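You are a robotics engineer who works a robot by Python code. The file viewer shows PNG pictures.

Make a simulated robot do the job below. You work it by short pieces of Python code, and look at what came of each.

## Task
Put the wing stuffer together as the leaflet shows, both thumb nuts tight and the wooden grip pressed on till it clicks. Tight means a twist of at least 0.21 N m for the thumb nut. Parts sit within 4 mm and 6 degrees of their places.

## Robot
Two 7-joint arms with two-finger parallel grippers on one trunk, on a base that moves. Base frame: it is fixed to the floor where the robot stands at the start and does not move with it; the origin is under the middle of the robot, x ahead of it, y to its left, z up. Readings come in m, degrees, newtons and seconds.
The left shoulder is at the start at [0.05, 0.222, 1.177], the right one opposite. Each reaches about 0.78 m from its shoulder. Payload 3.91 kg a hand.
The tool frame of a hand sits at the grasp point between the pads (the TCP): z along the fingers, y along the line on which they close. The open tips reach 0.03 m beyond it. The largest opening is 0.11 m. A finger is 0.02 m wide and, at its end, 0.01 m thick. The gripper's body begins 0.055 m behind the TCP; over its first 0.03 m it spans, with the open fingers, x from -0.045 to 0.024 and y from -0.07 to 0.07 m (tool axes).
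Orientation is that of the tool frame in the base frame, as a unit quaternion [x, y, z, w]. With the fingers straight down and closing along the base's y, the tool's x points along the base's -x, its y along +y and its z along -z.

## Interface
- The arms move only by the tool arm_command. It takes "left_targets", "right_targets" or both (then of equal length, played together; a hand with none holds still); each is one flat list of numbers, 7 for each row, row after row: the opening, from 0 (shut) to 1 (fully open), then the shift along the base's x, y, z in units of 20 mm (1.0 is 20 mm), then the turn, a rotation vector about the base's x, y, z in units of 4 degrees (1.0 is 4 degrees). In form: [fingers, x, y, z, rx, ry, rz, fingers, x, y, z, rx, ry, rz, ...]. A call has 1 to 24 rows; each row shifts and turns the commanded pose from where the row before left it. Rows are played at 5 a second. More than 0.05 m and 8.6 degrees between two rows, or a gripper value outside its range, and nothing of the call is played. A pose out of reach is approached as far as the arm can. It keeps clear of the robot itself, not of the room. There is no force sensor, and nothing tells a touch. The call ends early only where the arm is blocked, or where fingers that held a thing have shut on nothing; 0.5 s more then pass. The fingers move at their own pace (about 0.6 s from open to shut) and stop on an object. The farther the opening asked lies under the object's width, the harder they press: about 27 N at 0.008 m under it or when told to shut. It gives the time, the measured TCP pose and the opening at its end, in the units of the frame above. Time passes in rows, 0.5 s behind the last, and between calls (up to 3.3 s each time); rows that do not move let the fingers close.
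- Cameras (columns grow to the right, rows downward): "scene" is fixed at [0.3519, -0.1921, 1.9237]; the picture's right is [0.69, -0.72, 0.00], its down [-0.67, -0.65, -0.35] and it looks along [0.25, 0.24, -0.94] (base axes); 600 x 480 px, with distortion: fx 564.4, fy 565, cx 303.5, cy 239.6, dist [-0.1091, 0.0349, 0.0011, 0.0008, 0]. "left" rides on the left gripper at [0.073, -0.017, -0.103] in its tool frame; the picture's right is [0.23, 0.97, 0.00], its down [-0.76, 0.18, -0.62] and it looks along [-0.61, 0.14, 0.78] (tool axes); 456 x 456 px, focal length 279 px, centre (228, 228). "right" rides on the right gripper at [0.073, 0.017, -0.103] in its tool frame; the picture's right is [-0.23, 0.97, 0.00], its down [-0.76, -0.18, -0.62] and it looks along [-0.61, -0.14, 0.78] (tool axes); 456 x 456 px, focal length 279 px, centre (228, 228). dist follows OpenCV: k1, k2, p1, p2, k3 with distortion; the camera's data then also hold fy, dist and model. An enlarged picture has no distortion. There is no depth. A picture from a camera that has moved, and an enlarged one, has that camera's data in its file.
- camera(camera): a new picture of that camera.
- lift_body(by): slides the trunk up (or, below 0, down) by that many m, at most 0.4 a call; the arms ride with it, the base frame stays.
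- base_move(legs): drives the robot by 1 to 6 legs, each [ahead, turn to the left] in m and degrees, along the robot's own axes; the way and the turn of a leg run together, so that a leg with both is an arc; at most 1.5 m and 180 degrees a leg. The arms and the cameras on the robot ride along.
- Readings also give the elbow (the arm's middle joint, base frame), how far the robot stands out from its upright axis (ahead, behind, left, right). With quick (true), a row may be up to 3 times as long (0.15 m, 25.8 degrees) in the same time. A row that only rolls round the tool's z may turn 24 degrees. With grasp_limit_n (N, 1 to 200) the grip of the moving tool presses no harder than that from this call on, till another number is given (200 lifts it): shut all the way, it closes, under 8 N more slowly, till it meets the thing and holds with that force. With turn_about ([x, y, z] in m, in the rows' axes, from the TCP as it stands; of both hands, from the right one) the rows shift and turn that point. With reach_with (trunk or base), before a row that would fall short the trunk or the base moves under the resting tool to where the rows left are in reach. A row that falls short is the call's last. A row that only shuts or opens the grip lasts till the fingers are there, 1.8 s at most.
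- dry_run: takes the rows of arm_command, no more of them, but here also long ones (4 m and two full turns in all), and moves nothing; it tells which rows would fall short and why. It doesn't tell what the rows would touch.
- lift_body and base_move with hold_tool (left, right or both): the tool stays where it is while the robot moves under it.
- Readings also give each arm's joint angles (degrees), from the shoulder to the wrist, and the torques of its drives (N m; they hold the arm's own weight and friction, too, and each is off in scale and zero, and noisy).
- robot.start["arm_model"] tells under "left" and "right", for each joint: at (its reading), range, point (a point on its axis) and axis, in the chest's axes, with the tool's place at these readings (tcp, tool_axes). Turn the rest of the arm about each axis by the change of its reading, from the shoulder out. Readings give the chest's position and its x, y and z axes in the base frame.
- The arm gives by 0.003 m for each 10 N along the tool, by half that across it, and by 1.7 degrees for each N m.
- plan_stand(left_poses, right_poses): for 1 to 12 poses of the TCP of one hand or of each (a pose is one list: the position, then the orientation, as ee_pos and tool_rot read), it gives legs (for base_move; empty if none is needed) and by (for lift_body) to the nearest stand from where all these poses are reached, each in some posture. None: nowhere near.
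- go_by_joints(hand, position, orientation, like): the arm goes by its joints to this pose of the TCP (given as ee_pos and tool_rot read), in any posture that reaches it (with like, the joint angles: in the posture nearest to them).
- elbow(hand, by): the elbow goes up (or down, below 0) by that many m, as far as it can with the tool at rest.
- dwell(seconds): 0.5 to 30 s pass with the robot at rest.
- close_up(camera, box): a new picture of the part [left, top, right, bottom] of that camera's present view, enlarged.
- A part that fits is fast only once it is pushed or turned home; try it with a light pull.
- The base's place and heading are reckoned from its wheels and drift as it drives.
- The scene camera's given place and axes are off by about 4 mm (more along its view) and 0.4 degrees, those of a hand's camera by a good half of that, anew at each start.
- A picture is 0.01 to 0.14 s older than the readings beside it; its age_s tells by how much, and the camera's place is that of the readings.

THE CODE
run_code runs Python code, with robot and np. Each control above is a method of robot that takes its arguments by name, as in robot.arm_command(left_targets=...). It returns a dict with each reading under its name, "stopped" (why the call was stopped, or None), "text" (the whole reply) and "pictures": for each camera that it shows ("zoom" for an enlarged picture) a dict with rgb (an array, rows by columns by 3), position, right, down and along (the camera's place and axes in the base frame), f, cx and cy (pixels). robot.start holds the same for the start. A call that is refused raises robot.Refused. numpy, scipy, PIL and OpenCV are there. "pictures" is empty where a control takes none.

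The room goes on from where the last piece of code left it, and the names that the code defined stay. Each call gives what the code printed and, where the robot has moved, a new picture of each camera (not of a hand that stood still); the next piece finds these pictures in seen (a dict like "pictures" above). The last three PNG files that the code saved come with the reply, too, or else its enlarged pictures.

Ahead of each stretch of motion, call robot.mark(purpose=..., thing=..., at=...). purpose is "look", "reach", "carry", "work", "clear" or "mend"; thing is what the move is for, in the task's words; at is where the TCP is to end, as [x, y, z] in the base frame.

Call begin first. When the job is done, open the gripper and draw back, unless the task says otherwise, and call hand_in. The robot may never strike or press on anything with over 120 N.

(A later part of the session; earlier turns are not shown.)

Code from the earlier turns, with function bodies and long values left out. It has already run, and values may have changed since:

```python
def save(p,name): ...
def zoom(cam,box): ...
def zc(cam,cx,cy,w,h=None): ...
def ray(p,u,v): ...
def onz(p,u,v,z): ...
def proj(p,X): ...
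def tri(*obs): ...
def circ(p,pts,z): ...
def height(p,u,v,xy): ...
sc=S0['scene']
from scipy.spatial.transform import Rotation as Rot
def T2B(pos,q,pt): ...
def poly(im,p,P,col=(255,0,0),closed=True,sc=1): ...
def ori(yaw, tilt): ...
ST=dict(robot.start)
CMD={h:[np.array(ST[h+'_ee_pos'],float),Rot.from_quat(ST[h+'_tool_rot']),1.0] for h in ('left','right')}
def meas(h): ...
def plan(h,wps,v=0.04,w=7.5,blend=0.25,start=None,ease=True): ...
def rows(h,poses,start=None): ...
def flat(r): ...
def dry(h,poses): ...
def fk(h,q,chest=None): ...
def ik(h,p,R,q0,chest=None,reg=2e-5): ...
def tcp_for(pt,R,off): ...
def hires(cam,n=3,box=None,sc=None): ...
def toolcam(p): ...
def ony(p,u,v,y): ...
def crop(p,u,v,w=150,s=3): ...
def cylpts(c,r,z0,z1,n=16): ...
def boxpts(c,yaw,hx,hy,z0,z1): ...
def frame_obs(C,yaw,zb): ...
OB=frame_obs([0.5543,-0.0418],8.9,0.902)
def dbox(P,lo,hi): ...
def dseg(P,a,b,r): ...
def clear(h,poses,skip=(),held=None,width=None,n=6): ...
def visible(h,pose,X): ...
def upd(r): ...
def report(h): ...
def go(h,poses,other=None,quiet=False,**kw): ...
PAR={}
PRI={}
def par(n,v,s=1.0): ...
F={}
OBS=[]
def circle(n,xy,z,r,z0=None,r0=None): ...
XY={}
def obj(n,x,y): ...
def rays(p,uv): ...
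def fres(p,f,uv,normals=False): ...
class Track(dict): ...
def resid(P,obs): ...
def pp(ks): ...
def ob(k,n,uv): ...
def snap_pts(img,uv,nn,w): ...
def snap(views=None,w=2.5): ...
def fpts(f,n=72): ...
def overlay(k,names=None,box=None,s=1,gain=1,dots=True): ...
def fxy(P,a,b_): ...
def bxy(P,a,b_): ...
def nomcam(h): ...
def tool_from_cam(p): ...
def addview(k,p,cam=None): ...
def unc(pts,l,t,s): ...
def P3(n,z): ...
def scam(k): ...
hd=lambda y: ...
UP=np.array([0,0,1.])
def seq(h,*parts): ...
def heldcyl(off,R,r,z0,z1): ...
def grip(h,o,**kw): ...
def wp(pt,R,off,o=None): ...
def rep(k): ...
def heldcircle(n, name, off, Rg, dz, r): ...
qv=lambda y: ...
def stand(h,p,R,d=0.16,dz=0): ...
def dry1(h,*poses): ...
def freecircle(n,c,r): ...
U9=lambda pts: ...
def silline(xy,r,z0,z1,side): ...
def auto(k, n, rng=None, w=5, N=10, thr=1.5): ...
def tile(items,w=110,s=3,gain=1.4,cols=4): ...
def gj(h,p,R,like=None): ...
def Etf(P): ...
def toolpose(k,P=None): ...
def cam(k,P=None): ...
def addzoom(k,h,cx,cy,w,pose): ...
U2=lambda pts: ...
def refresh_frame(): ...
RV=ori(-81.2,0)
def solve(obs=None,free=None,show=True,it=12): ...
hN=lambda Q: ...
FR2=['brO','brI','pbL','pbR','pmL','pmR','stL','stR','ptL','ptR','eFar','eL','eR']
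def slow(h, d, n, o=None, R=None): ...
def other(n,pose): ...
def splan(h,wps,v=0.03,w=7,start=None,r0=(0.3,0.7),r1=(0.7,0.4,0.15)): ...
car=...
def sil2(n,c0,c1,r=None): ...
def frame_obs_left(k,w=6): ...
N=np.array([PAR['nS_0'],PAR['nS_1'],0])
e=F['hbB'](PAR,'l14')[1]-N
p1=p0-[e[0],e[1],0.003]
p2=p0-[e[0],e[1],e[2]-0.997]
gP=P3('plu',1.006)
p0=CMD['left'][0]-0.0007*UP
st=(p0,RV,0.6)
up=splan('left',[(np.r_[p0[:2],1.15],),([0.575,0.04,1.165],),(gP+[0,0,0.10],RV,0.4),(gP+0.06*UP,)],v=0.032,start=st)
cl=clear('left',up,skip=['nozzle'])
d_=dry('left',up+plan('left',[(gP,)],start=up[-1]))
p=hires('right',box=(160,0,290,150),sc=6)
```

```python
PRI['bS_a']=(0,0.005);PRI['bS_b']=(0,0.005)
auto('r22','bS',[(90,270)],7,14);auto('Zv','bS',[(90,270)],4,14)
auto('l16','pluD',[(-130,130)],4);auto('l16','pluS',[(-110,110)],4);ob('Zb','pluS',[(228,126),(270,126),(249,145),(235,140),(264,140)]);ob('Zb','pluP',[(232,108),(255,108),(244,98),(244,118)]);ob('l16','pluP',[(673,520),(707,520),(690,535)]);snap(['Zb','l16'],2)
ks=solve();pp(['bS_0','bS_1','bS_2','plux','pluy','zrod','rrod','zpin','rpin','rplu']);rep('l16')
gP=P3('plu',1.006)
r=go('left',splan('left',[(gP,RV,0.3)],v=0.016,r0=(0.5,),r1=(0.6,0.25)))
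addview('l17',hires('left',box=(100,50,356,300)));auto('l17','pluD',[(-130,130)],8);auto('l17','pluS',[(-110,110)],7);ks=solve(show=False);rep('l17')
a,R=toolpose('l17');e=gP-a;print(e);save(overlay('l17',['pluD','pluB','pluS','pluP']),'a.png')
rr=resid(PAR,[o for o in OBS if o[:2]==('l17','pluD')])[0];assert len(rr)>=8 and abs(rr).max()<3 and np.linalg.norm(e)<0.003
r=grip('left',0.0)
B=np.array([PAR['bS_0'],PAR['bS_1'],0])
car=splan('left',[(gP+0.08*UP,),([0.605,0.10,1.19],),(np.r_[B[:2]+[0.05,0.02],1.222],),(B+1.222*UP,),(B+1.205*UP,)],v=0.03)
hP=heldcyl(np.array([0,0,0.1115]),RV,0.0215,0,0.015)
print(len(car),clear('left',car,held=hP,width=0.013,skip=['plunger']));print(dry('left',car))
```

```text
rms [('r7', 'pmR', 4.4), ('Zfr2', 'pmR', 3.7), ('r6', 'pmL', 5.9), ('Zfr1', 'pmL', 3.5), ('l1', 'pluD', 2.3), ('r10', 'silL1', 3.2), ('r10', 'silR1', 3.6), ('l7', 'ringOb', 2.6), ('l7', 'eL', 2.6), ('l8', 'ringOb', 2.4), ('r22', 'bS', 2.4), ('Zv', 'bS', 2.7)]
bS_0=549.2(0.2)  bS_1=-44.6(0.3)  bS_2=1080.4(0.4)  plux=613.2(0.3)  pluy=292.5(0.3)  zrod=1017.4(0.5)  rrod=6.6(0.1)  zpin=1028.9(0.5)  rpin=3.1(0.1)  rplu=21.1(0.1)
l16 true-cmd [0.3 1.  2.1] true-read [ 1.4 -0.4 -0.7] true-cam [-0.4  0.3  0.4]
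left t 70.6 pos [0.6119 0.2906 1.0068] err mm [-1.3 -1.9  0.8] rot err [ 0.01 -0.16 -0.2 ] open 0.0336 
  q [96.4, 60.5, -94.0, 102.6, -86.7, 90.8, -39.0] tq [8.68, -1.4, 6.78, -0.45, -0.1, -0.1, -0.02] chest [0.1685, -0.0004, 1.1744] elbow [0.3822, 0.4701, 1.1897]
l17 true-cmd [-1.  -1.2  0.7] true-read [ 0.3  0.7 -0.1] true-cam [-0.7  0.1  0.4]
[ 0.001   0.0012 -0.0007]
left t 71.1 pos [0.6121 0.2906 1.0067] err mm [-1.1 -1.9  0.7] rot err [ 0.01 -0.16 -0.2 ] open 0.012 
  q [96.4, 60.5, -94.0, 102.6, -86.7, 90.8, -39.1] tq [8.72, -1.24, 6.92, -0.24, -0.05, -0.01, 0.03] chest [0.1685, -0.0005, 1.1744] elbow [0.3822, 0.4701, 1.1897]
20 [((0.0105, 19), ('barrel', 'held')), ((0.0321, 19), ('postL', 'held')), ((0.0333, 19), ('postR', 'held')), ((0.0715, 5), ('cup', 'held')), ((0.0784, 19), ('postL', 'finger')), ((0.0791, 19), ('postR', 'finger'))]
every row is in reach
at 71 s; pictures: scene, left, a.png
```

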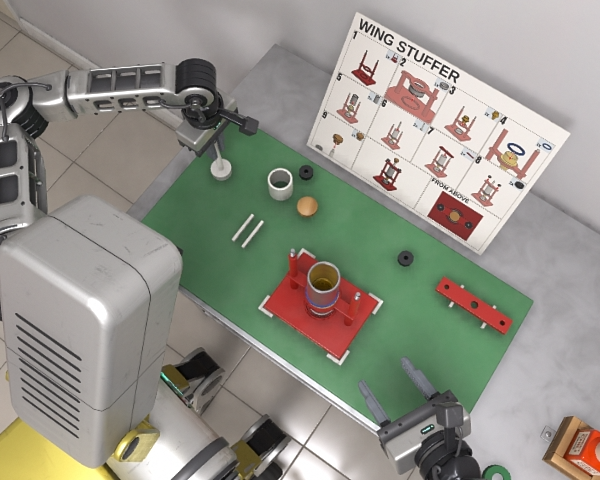

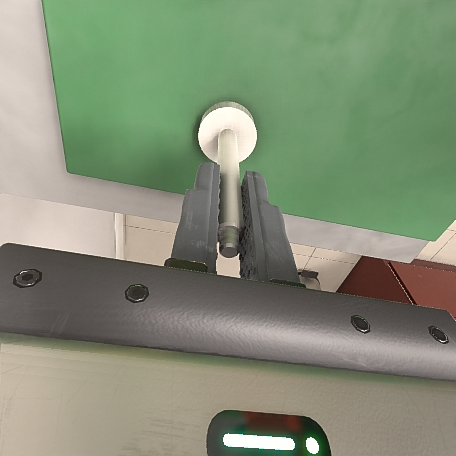

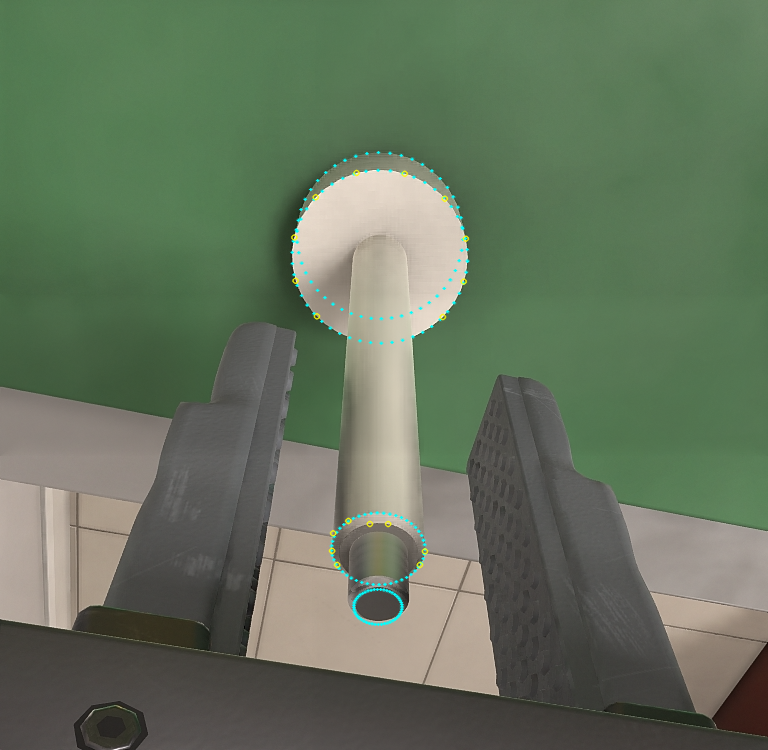

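```python
robot.mark(purpose='carry',thing='plunger',at=list(map(float,B+1.124*UP)))
r=go('left',car)
OBS[:]=[o for o in OBS if o[:2]!=('l17','pluS')]
heldcircle('hpP','hp',[-0.001,0,-0.0222],ori(0,0),0.0,'rpin');heldcircle('hpD','hp',None,ori(0,0),lambda P:P['zplu']-P['zpin'],'rplu');heldcircle('hpB','hp',None,ori(0,0),lambda P:P['zm']-P['zpin'],'rplu')
addview('l18',hires('left',box=(0,0,456,300)));addzoom('l18a','left',235,110,120,'l18')
save(overlay('l18',FR2+['hpP','hpD','hpB','bS','nutLh','grpT']),'a.png');save(overlay('l18a',['hpD','hpB','bS','stR'],s=2),'c.png')
p=hires('right',box=(160,0,290,100),sc=6);p['pose']='r11';addview('r23',p);save(overlay('r23',[other(n,'l18') for n in ('hpD','hpB')]+['bS','stR'],s=1.5),'b.png')
```

```text
left t 75.6 pos [ 0.5461 -0.0449  1.2063] err mm [-3.1 -0.3  1.3] rot err [ 0.01 -0.16 -0.2 ] open 0.012 
  q [122.1, 5.1, -87.4, 79.3, -59.2, 100.5, -3.2] tq [9.17, 2.48, 5.05, -1.92, -0.11, -0.08, 0.1] chest [0.1697, -0.0004, 1.1734] elbow [0.471, 0.2262, 1.334]
at 76 s; pictures: scene, left, a.png, c.png, b.png
```

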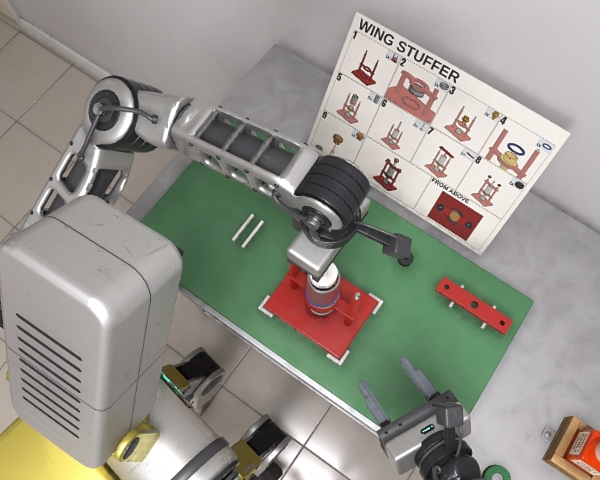

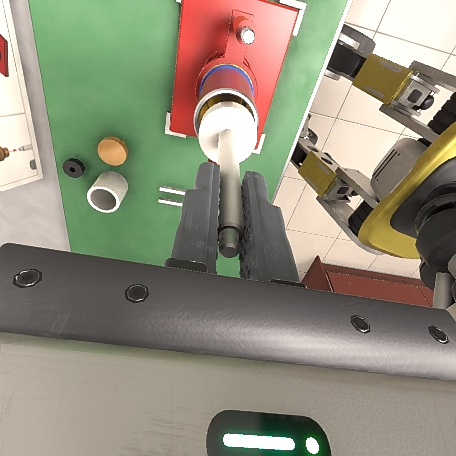

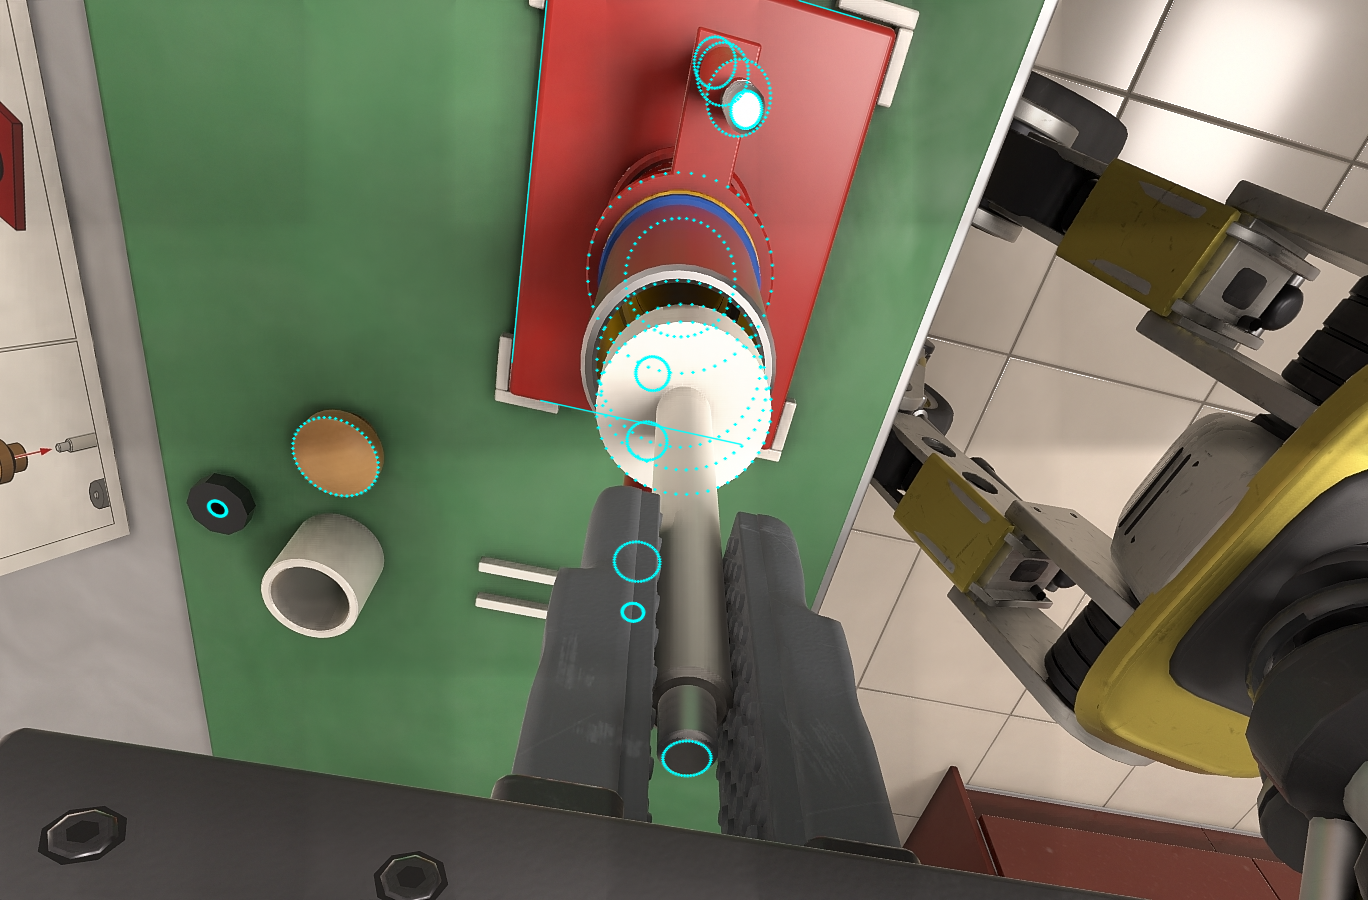

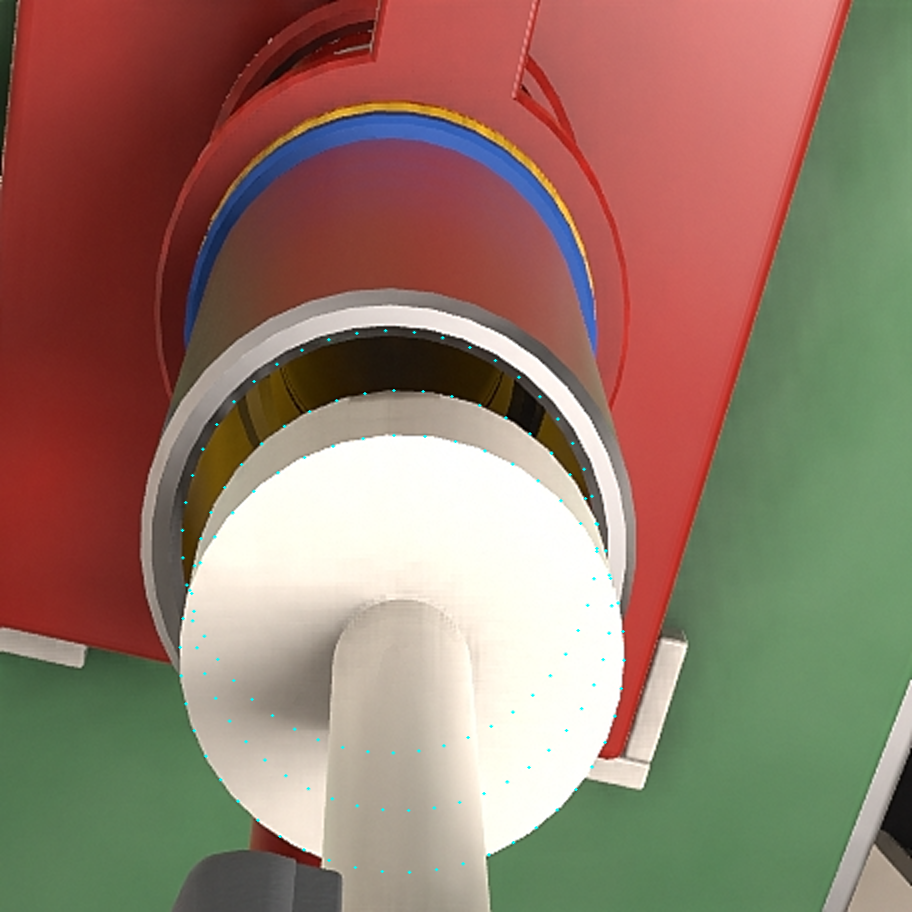

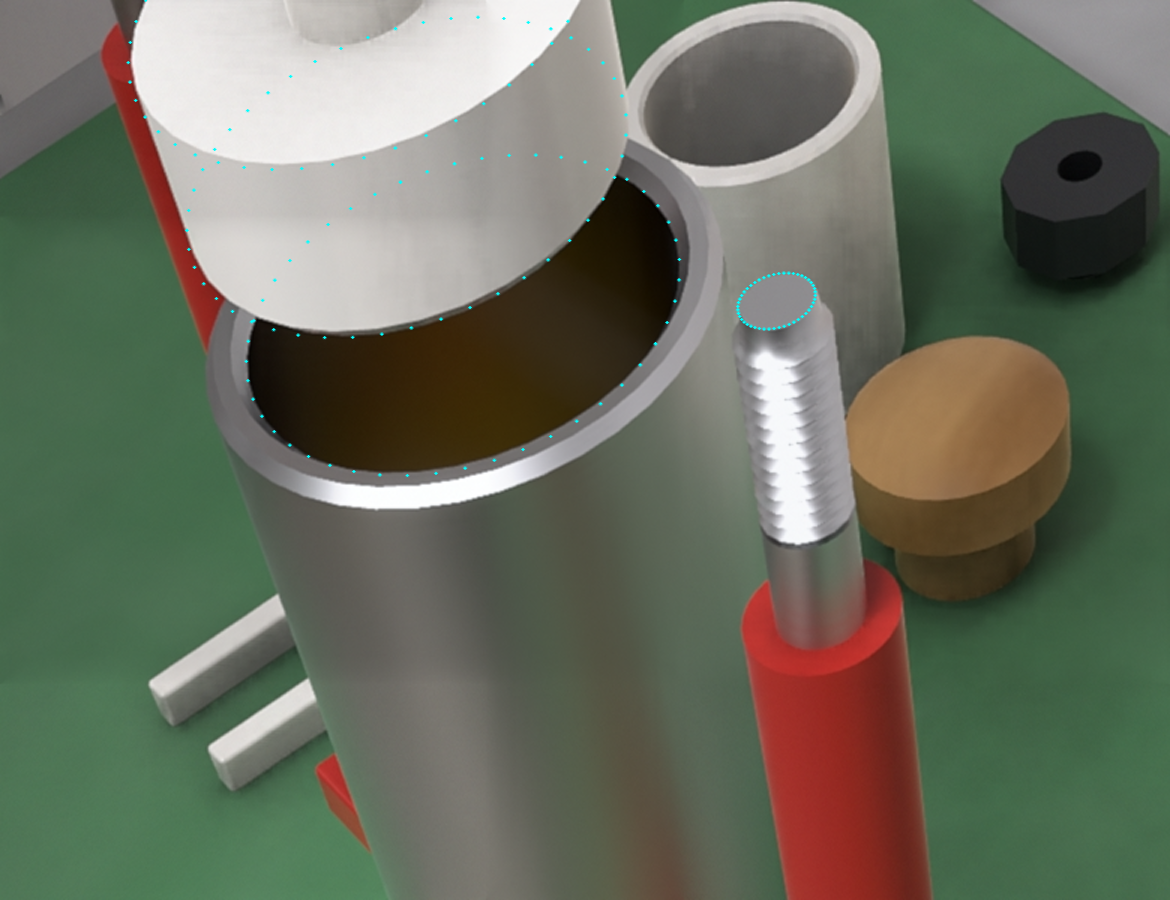

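```python
obj('B',B[0],B[1]);circle('BO','B','zBO','rbrl',1.0805);circle('BB','B','zBB','rbrl',0.998);sil2('Bs','BB','BO')
auto('r22','Bs-1',[(0.1,0.95)],5);auto('r22','BO',[(-70,70)],5);auto('r22','BB',[(-50,50)],5)
for s_ in (1,-1): auto('Zv',f'Bs{s_}',[(0.1,0.9)],4);auto('l18a',f'Bs{s_}',[(0.1,0.9)],4)
auto('l18a','BO',[(-100,100)],4,14);auto('l18a','BB',[(-50,50)],4);auto('Zv','BO',None,3,16);auto('Zv','BB',[(-60,60)],3)
frame_obs_left('l18',4);auto('l18','hpP',None,3);auto('l18a','hpD',[(-140,140)],3,14);auto('l18a','hpB',[(-50,50)],3);auto('r23','hpD@l18',[(-80,70)],4);auto('r23','hpB@l18',[(-70,70)],6)
ks=solve();pp(['Bx','By','zBO','zBB','hp0','hp1','hp2','hpa','hpb']);rep('l18')
B=P3('B',0);e=F['hpB'](PAR,'l18')[1]-B;print(e,F['hpP'](PAR,'l18')[1]-B)
assert np.linalg.norm(e[:2])<0.004
r=go('left',slow('left',[-e[0],-e[1],-(e[2]-1.086)],4))
addview('l19',hires('left',box=(0,0,456,300)));addzoom('l19a','left',235,110,120,'l19')
p=hires('right',box=(160,0,290,100),sc=6);p['pose']='r11';addview('r24',p)
frame_obs_left('l19',5);auto('l19a','BO',[(-100,100)],5,14);auto('l19a','BB',[(-50,50)],5);auto('l19a','hpD',[(-140,140)],3,14);ks=solve(show=False)
auto('r24',other('hpD','l19'),[(-80,70)],6);ks=solve(show=False);rep('l19');B=P3('B',0);e=F['hpB'](PAR,'l19')[1]-B;print(e)
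save(overlay('l19a',['hpD','hpB','BO'],s=1.5),'a.png');save(overlay('r24',['hpD@l19','BO'],s=1.2),'b.png')
```

```text
rms [('r7', 'pmR', 4.4), ('Zfr2', 'pmR', 3.7), ('r6', 'pmL', 5.9), ('Zfr1', 'pmL', 3.5), ('l1', 'pluD', 2.3), ('r10', 'silL1', 3.2), ('r10', 'silR1', 3.6), ('l3', 'brlB', 2.3), ('l7', 'ringOb', 2.6), ('l7', 'eL', 2.6), ('l8', 'ringOb', 2.4), ('r22', 'bS', 2.4), ('Zv', 'bS', 2.7)]
Bx=549.1(0.2)  By=-44.3(0.2)  zBO=1080.3(0.3)  zBB=997.0(0.4)  hp0=-0.4(0.4)  hp1=0.1(0.1)  hp2=22.6(0.5)  hpa=0.1(1.3)  hpb=3.7(2.9)
l18 true-cmd [-1.6 -0.2  0.9] true-read [ 1.5  0.2 -0.4] true-cam [-0.8 -0.3  0.4]
[-0.0015  0.0004  1.0943] [-0.0016 -0.      1.2285]
left t 76.6 pos [ 0.549  -0.0442  1.1984] err mm [-1.6  0.7  1.7] rot err [ 0.01 -0.16 -0.2 ] open 0.012 
  q [121.3, 5.1, -87.9, 79.8, -59.8, 99.7, -3.2] tq [9.64, 1.77, 5.61, -2.32, -0.06, -0.08, 0.02] chest [0.1698, -0.0003, 1.1734] elbow [0.4734, 0.2292, 1.3301]
l19 true-cmd [-0.5 -0.4  1. ] true-read [ 1.1 -1.2 -0.7] true-cam [-0.3  0.2  0.3]
[ 0.0011 -0.0003  1.0861]
at 77 s; pictures: scene, left, a.png, b.png
```

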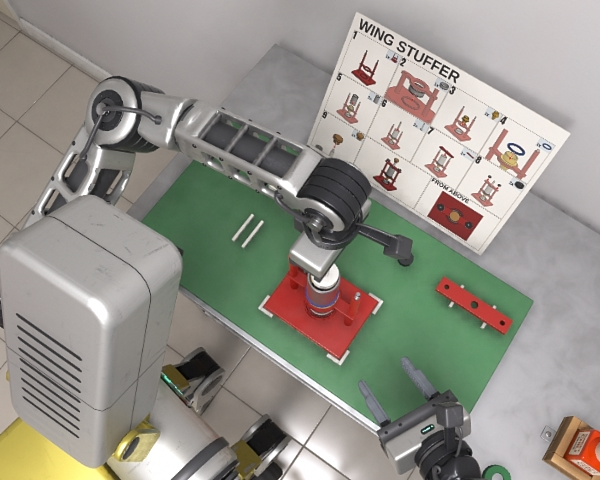

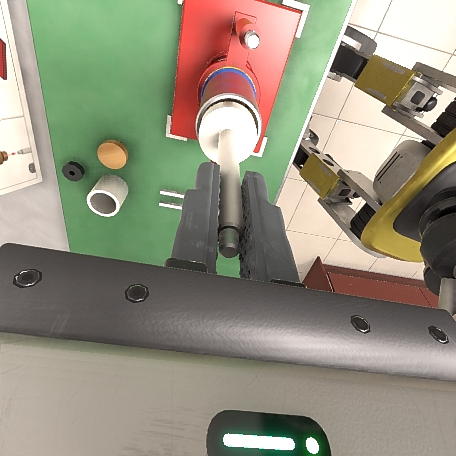

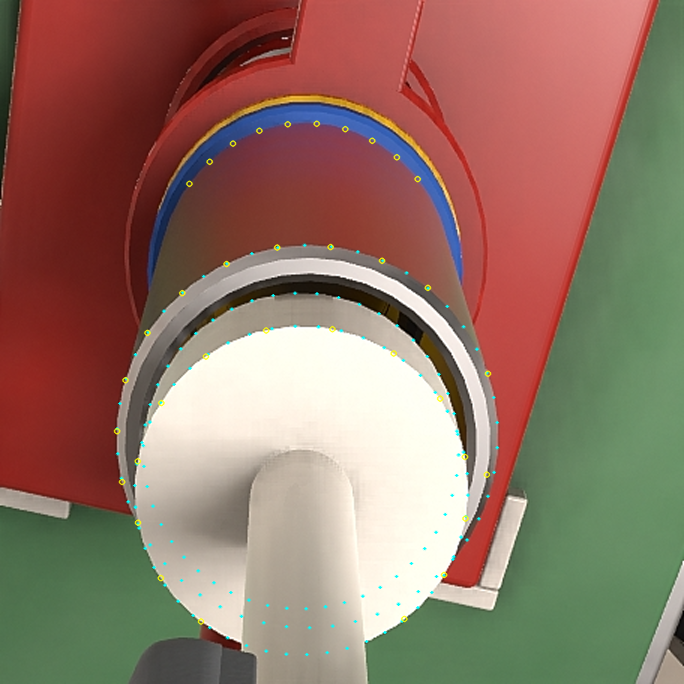

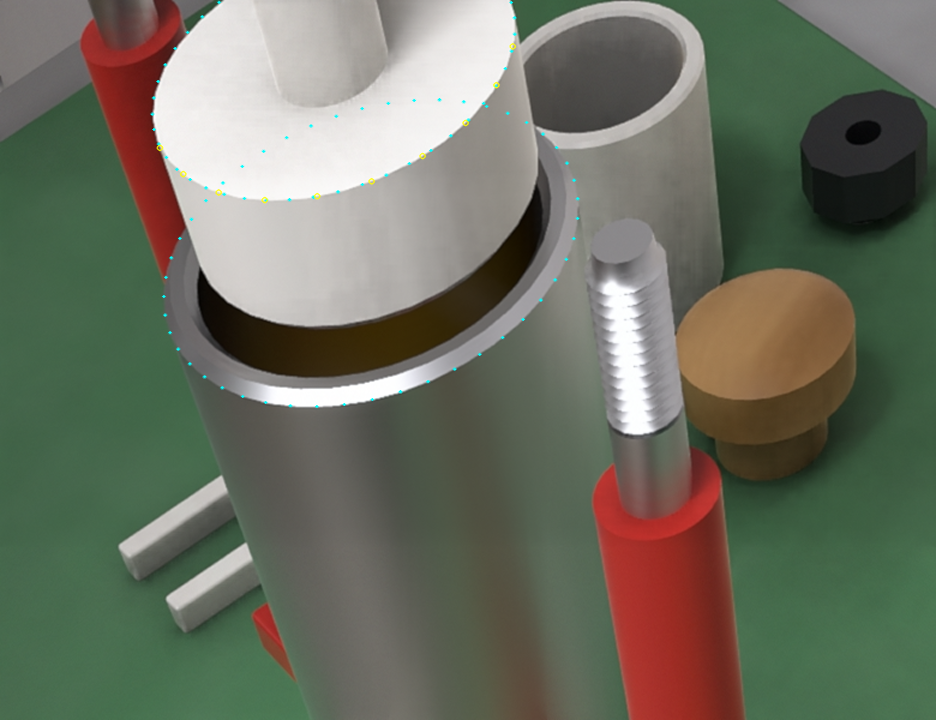

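```python
p0=CMD['left'][0];p1=p0-[0.001,e[1],0.001]
r=go('left',splan('left',[(p1,),(p1-0.017*UP,)],v=0.005,r0=(0.3,0.6),r1=(0.7,)))
dz=ST['left_ee_pos'][2]-CMD['left'][0][2];assert dz<0.0035,dz
p2=np.r_[p1[:2],1.0115+0.1118-0.0005]
r=go('left',splan('left',[(p2,)],v=0.011,r0=(0.6,),r1=(0.6,0.3,0.12)))
addview('l20',hires('left',box=(0,0,456,300)));save(overlay('l20',FR2+['hpP','BO'],(400,50,1000,850),1.2),'a.png')
p=hires('right',box=(160,0,290,150),sc=6);p['pose']='r11';addview('r25',p);save(overlay('r25',['BO','BB']),'b.png')
```

```text
left t 78.0 pos [ 0.5488 -0.0444  1.1784] err mm [-0.8  0.2 -0.3] rot err [ 0.01 -0.16 -0.2 ] open 0.012 
  q [120.5, 6.0, -89.9, 83.0, -60.2, 96.7, -2.3] tq [9.46, 2.17, 5.83, -1.94, -0.05, -0.06, 0.06] chest [0.1686, 0.0001, 1.1746] elbow [0.4802, 0.2335, 1.3243]
left t 79.9 pos [ 0.5481 -0.0446  1.1248] err mm [-1.5  0.   2. ] rot err [ 0.02 -0.32 -0.2 ] open 0.012 
  q [115.8, 7.2, -93.2, 89.4, -64.7, 90.5, 0.6] tq [9.49, 0.36, 5.04, -1.01, 0.1, -0.14, 0.11] chest [0.1684, 0.0002, 1.1747] elbow [0.4908, 0.2358, 1.3004]
at 80 s; pictures: scene, left, a.png, b.png
```

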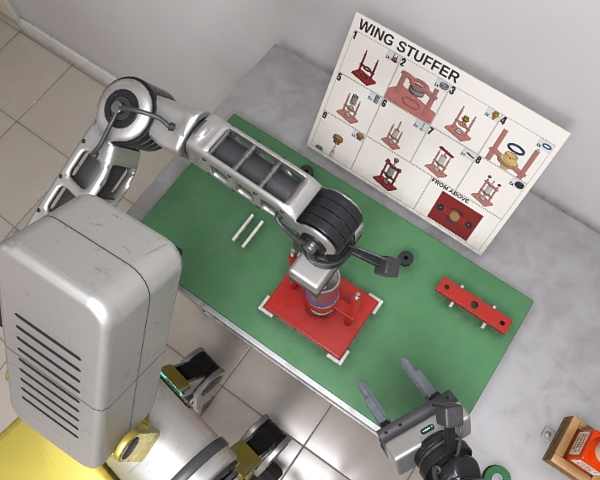

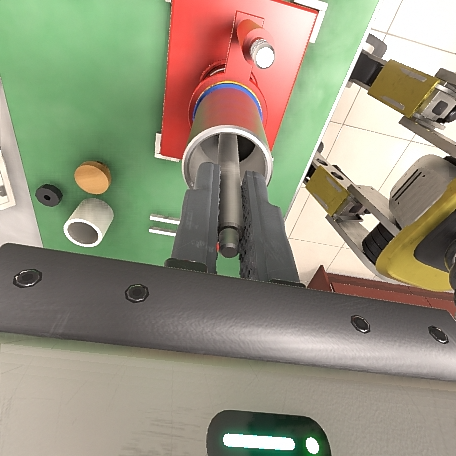

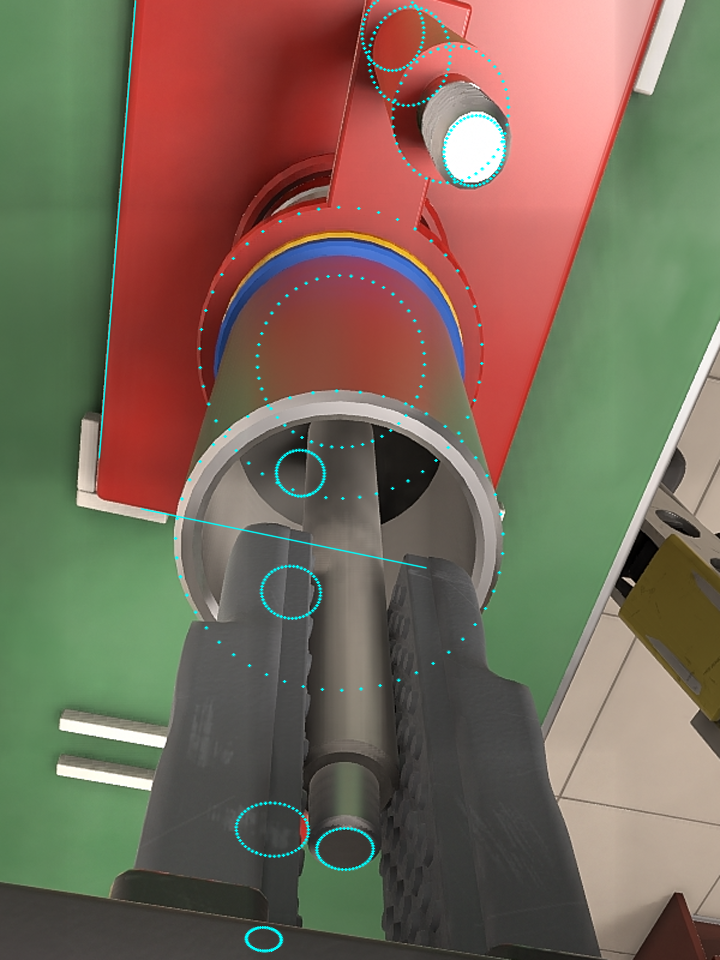

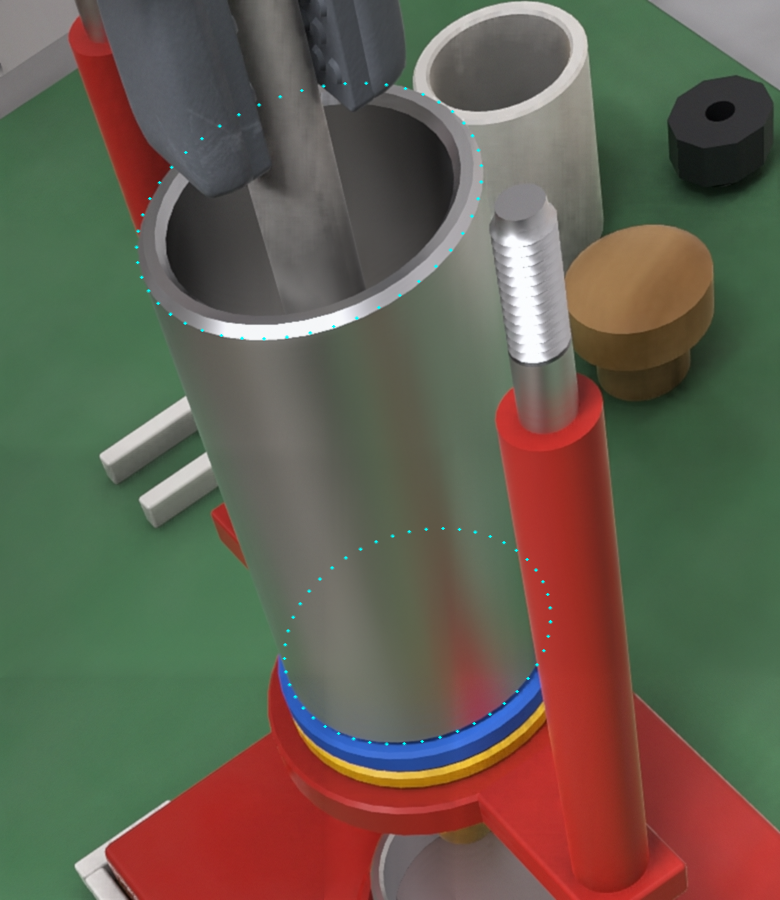

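```python
def flats(k,pts,z):
    P=np.array([onz(cam(k),*uv,z)[:2] for uv in pts]);c,r_,_=circ(cam(k),pts,z);d=P-c;a=np.degrees(np.angle(np.exp(10j*np.arctan2(d[:,1],d[:,0])).mean()))/10
    return c,r_,a
print('nutL',flats('l3',[(353,216),(338,265),(353,318),(391,355),(438,366),(478,349)],PAR['znut']),XY['nutL'](PAR))
print('nutR',flats('r4',[(1071,36),(1123,37),(1162,60),(1172,98),(1150,136),(1100,157),(1042,157),(1001,94),(1026,58)],PAR['znut']),XY['nutR'](PAR))
pp(['znut','zbar','zm','barx','bary','byaw'])
scc=dict(sc);c_=cam('Za');scc.update({k:c_[k] for k in ('position','right','down','along')})
b0,b1=onz(scc,307,145,0.889),onz(scc,481,254,0.889);u=(b1-b0)/np.linalg.norm(b1-b0);tops=[]
for b_,uv in ((b0,(358,13)),(b1,(570,133))):
    o,d=ray(scc,*uv);tops.append(o+d*((b_-o)@u)/(d@u))
print(b0,b1,tops)
OB['leaflet']=np.array([b0+s*(b1-b0)+t*(tops[0]-b0) for s in np.linspace(0,1,40) for t in np.linspace(0,1,30)])
OB['plunger']=cylpts(B,0.007,1.03,1.147);OB['bar']=boxpts(XY['bar'](PAR),np.degrees(PAR['byaw']),0.015,0.075,0.9,0.912)
addzoom('r26','right',376,122,76,'r11');addzoom('r27','right',418,178,76,'r11');save(np.hstack([overlay('r26',[],s=1.5,gain=1.8),overlay('r27',[],s=1.5)]),'a.png')
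for y in range(-60,50,12): print(y,clear('left',[(P3('nutL',0.929),ori(y,0),0.42)],skip=['nutL'],n=3))
```

```text
nutL (array([0.7257, 0.1618]), np.float64(0.015038895178728305), np.float64(7.48044959512338)) [0.7258 0.1618]
nutR (array([ 0.7257, -0.101 ]), np.float64(0.01497423369877835), np.float64(-2.1267746730732724)) [ 0.7258 -0.1005]
znut=909.9(0.4)  zbar=912.0(0.5)  zm=894.5(0.3)  barx=743.4(0.4)  bary=-252.8(0.3)  byaw=154.4(2.0)
[0.7795 0.2111 0.889 ] [ 0.8418 -0.2007  0.889 ] [array([0.9333, 0.2344, 1.1391]), array([ 0.9808, -0.1797,  1.1551])]
-60 [((0.0059, 0), ('cup', 'finger')), ((0.0176, 0), ('grip', 'finger')), ((0.0273, 0), ('leaflet', 'finger'))]
-48 [((0.0135, 0), ('cup', 'finger')), ((0.0192, 0), ('grip', 'finger')), ((0.0281, 0), ('leaflet', 'finger'))]
-36 [((0.0185, 0), ('grip', 'finger')), ((0.0196, 0), ('cup', 'finger')), ((0.0309, 0), ('leaflet', 'finger'))]
-24 [((0.0178, 0), ('grip', 'finger')), ((0.0248, 0), ('cup', 'finger')), ((0.035, 0), ('leaflet', 'finger'))]
-12 [((0.0208, 0), ('grip', 'finger')), ((0.0295, 0), ('cup', 'finger')), ((0.04, 0), ('cup', 'bump'))]
0 [((0.0241, 0), ('cup', 'finger')), ((0.0265, 0), ('grip', 'finger')), ((0.04, 0), ('cup', 'bump'))]
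12 [((0.019, 0), ('cup', 'finger')), ((0.0343, 0), ('grip', 'finger')), ((0.04, 0), ('cup', 'bump'))]
24 [((0.0126, 0), ('cup', 'finger')), ((0.04, 0), ('cup', 'body')), ((0.04, 0), ('cup', 'bump'))]
36 [((0.0046, 0), ('cup', 'finger')), ((0.0369, 0), ('leaflet', 'finger')), ((0.04, 0), ('cup', 'body'))]
48 [((-0.0016, 0), ('cup', 'finger')), ((0.0326, 0), ('leaflet', 'finger')), ((0.04, 0), ('cup', 'body'))]
at 80 s; pictures: a.png
```

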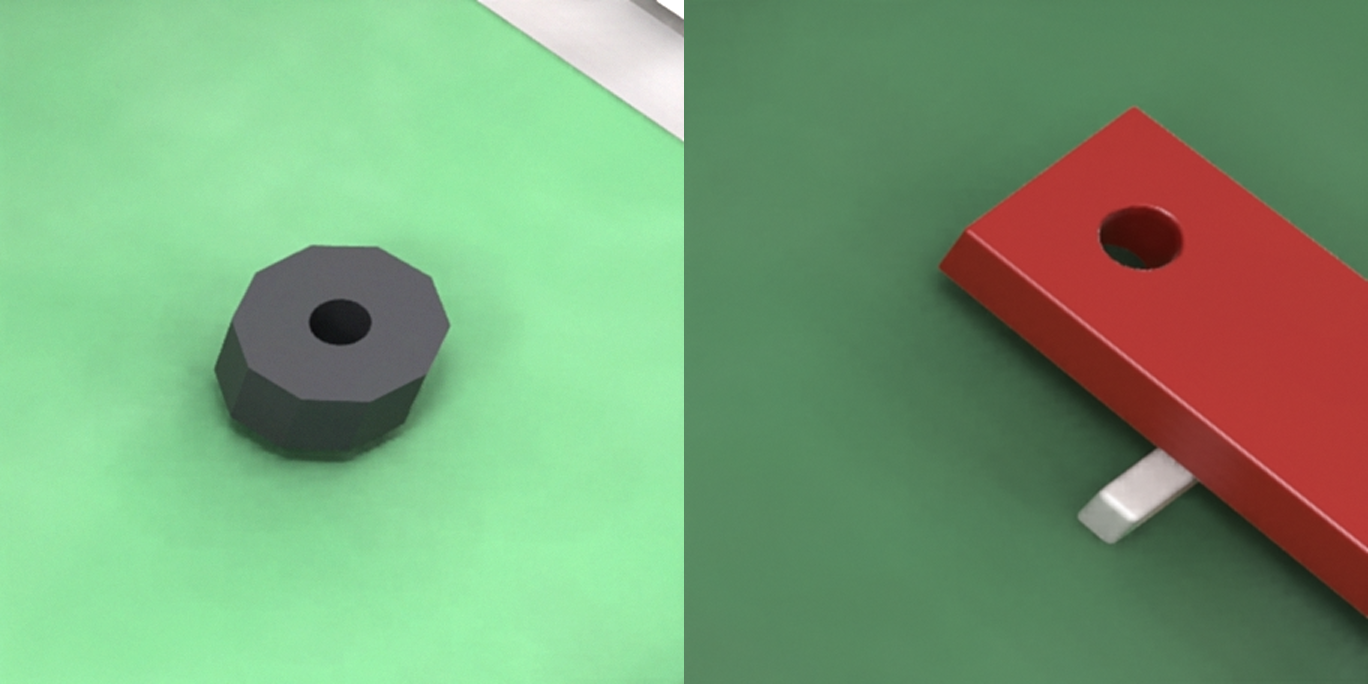

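```python
p0=CMD['left'][0];st=(p0,RV,0.3)
RnL=ori(7.5,0);gNL=P3('nutL',0.9275)
lp=splan('left',[(np.r_[p0[:2],1.195],),([0.64,0.07,1.17],ori(-40,0)),(gNL+0.09*UP,RnL,0.42)],v=0.032,start=st)
RB=ori(90+np.degrees(PAR['byaw']),0);gX=P3('bar',0.9328)
rp_=splan('right',[([0.66,-0.26,1.06],ori(92,20)),(gX+0.07*UP,RB,0.45),(gX+0.03*UP,)],v=0.03,w=6)
n=len(lp)-len(rp_);print(len(lp),len(rp_))
if n>0: rp_=[tuple(CMD['right'])]*n+rp_
cl=clear('left',lp,skip=['nozzle']);cr=clear('right',rp_);print(cl,cr);d1=dry('left',lp);d2=dry('right',rp_+plan('right',[(gX,)],start=rp_[-1]));print(d1,d2)
assert d1.startswith('every') and d2.startswith('every') and cl[0][0][0]>0.005 and cr[0][0][0]>0.01
robot.mark(purpose='clear',thing='plunger',at=list(map(float,np.r_[p0[:2],1.195])))
r=grip('left',0.3,quiet=True);print(ST['left_opening'])
robot.mark(purpose='reach',thing='red crossbar',at=list(map(float,gX)))
r=go('left',lp,other=rp_)
addview('r28',hires('right',box=(0,0,456,300)));save(overlay('r28',['barL','barC','barR','nutRh']),'a.png')
addview('Zw',zc('scene',324,272,90),'scene');freecircle('pin',B+1.146*UP,'rpin');PRI['pin_a']=(0,0.005);PRI['pin_b']=(0,0.005);PRI['pin_2']=(1.146,0.001)
save(overlay('Zw',['pin','BO','stL','stR'],s=1.5),'b.png')
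```

```text
18 16
[((0.007, 2), ('plunger', 'finger')), ((0.0194, 0), ('barrel', 'finger')), ((0.0404, 0), ('plunger', 'body')), ((0.0404, 0), ('plunger', 'bump')), ((0.047, 5), ('postL', 'finger')), ((0.0486, 0), ('postR', 'finger'))] [((0.023, 17), ('bar', 'finger')), ((0.0861, 17), ('leaflet', 'finger')), ((0.0986, 17), ('leaflet', 'body')), ((0.0998, 5), ('postR', 'finger')), ((0.1058, 17), ('bar', 'body')), ((0.1058, 17), ('bar', 'bump'))]
every row is in reach every row is in reach
0.033
left t 84.6 pos [0.7262 0.1623 1.0199] err mm [0.4 0.5 2.4] rot err [-0.13  0.22 -0.05] open 0.0454 
  q [105.5, 24.7, -111.7, 67.4, -70.9, 82.0, 46.6] tq [12.06, -0.35, 5.42, -1.5, -0.11, -0.12, -0.03] chest [0.1684, 0.0001, 1.1748] elbow [0.4918, 0.3277, 1.2411]
right t 84.6 pos [ 0.7447 -0.2536  0.9627] err mm [ 1.3 -0.8 -0.1] rot err [0.14 0.34 0.33] open 0.0485 
  q [85.7, 32.1, -86.2, 59.1, -93.7, 89.6, -72.6] tq [14.73, -0.26, 7.58, 1.76, 0.07, 0.19, 0.05] chest [0.1684, 0.0001, 1.1748] elbow [0.4787, -0.3662, 1.1575]
at 85 s; pictures: scene, right, left, a.png, b.png
```

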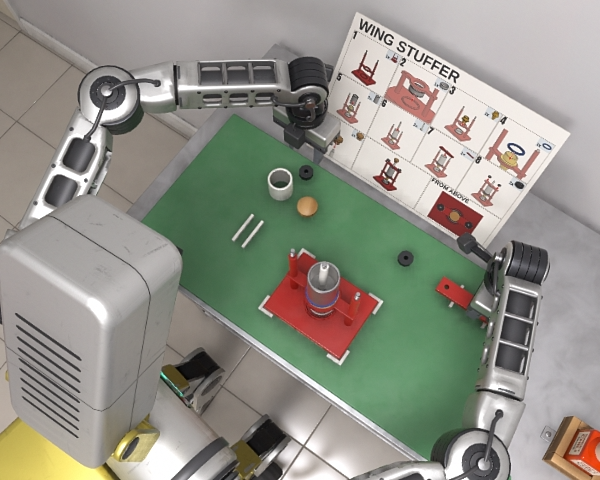

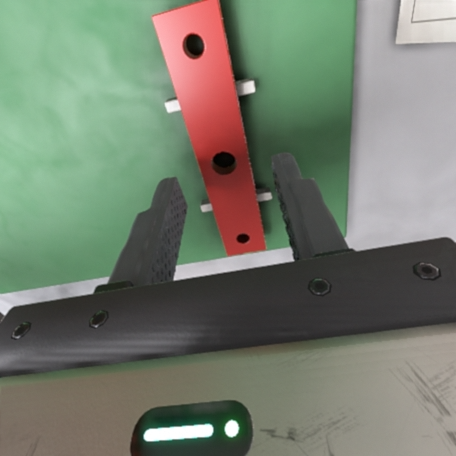

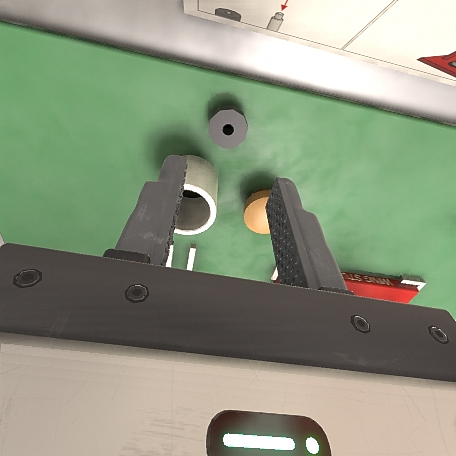

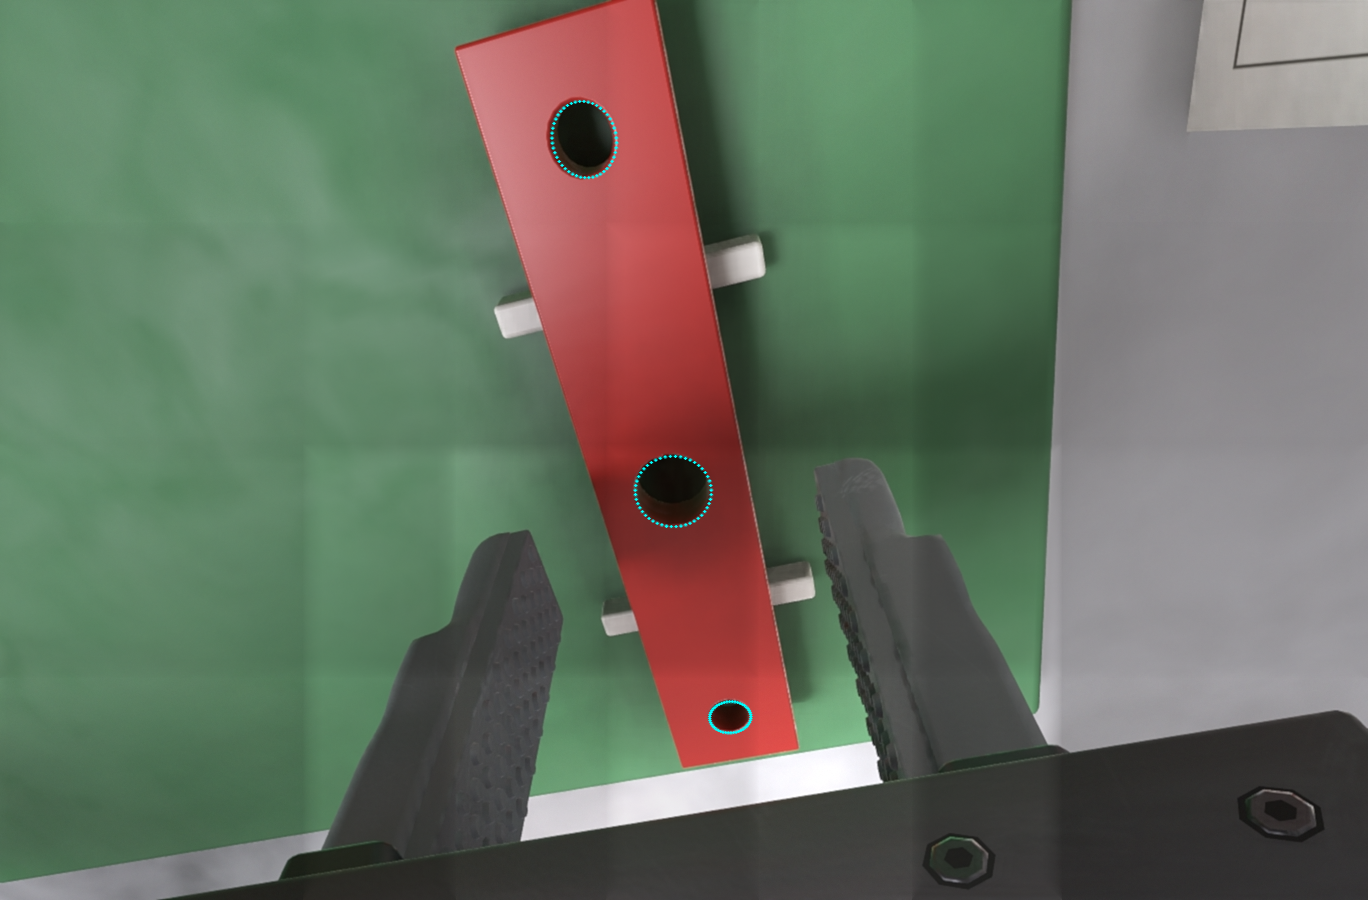

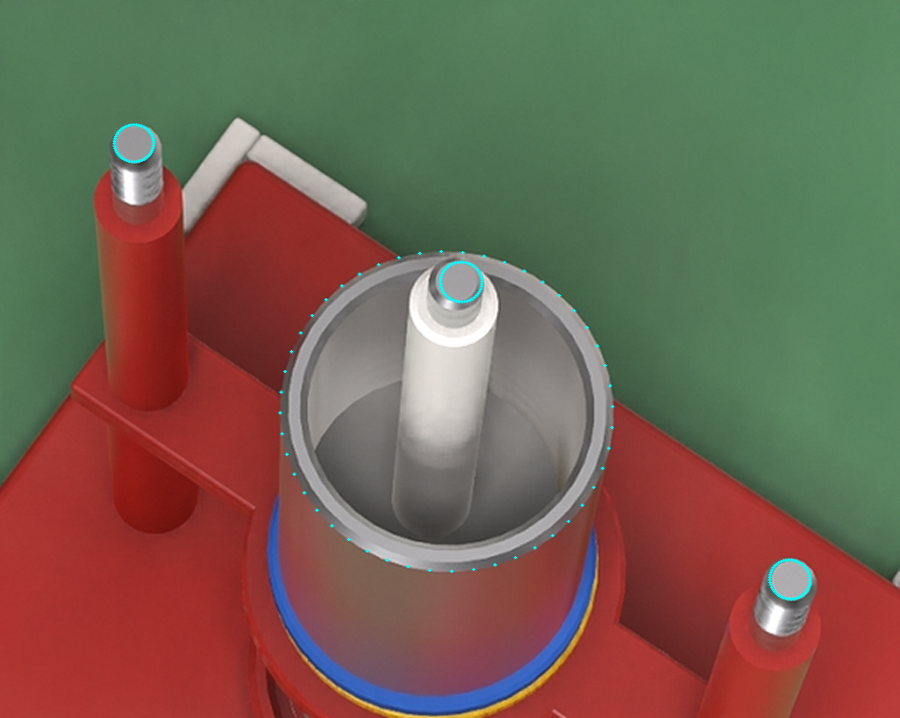

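```python
for n in ('barL','barC','barR'): auto('r28',n,None,5,14)
auto('Zw','pin',None,3,12);auto('Zw','stL',None,2,12);auto('Zw','stR',None,2,12)
circle('barCb','bar','zbarb','rbarCb',0.902,0.0072);PRI['rbarCb']=(0.0074,0.0002);auto('r28','barCb',[(130,230)],5)
ks=solve(show=False);pp(['barx','bary','byaw','zbar','zbarb','rbarC','rbarH','pin_0','pin_1','pin_2','Cx','Cy','yaw']);rep('r28')
RB=ori(90+np.degrees(PAR['byaw']),0);gX=P3('bar',PAR['zbar']+0.0207)
r=go('right',splan('right',[(gX-[0.0005,0,0],RB)],v=0.009,r0=(0.5,),r1=(0.6,0.25)))
addview('r29',hires('right',box=(0,0,456,300)))
for n in ('barL','barC','barR'): auto('r29',n,None,8,14)
ks=solve(show=False);rep('r29');a,R=toolpose('r29');print(a-gX,np.degrees((Rot.from_matrix(R)*RB.inv()).as_rotvec()))
save(overlay('r29',['barL','barC','barR','barCb']),'a.png')
```

```text
barx=743.5(0.3)  bary=-252.9(0.3)  byaw=154.6(1.5)  zbar=911.8(0.4)  zbarb=901.9(0.7)  rbarC=7.5(0.1)  rbarH=5.0(0.0)  pin_0=549.2(0.4)  pin_1=-44.1(0.3)  pin_2=1146.0(1.0)  Cx=549.2(0.2)  Cy=-45.2(0.2)  yaw=154.9(0.7)
r28 true-cmd [ 2.1 -0.7  0.3] true-read [0.8 0.1 0.4] true-cam [0.  0.  0.4]
right t 86.1 pos [ 0.7436 -0.2546  0.9329] err mm [ 0.6 -1.7  0.4] rot err [0.14 0.34 0.31] open 0.0485 
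  q [82.8, 32.0, -86.9, 58.8, -94.6, 86.4, -72.7] tq [14.44, -0.35, 7.33, 1.04, -0.02, 0.1, -0.05] chest [0.1686, 0.0, 1.1748] elbow [0.4771, -0.3663, 1.1417]
r29 true-cmd [ 0.8 -1.4 -0. ] true-read [ 0.2  0.3 -0.4] true-cam [ 0.5  0.2 -0. ]
[ 0.0003 -0.0014 -0.    ] [0.178  0.259  0.2555]
at 86 s; pictures: scene, right, a.png
```

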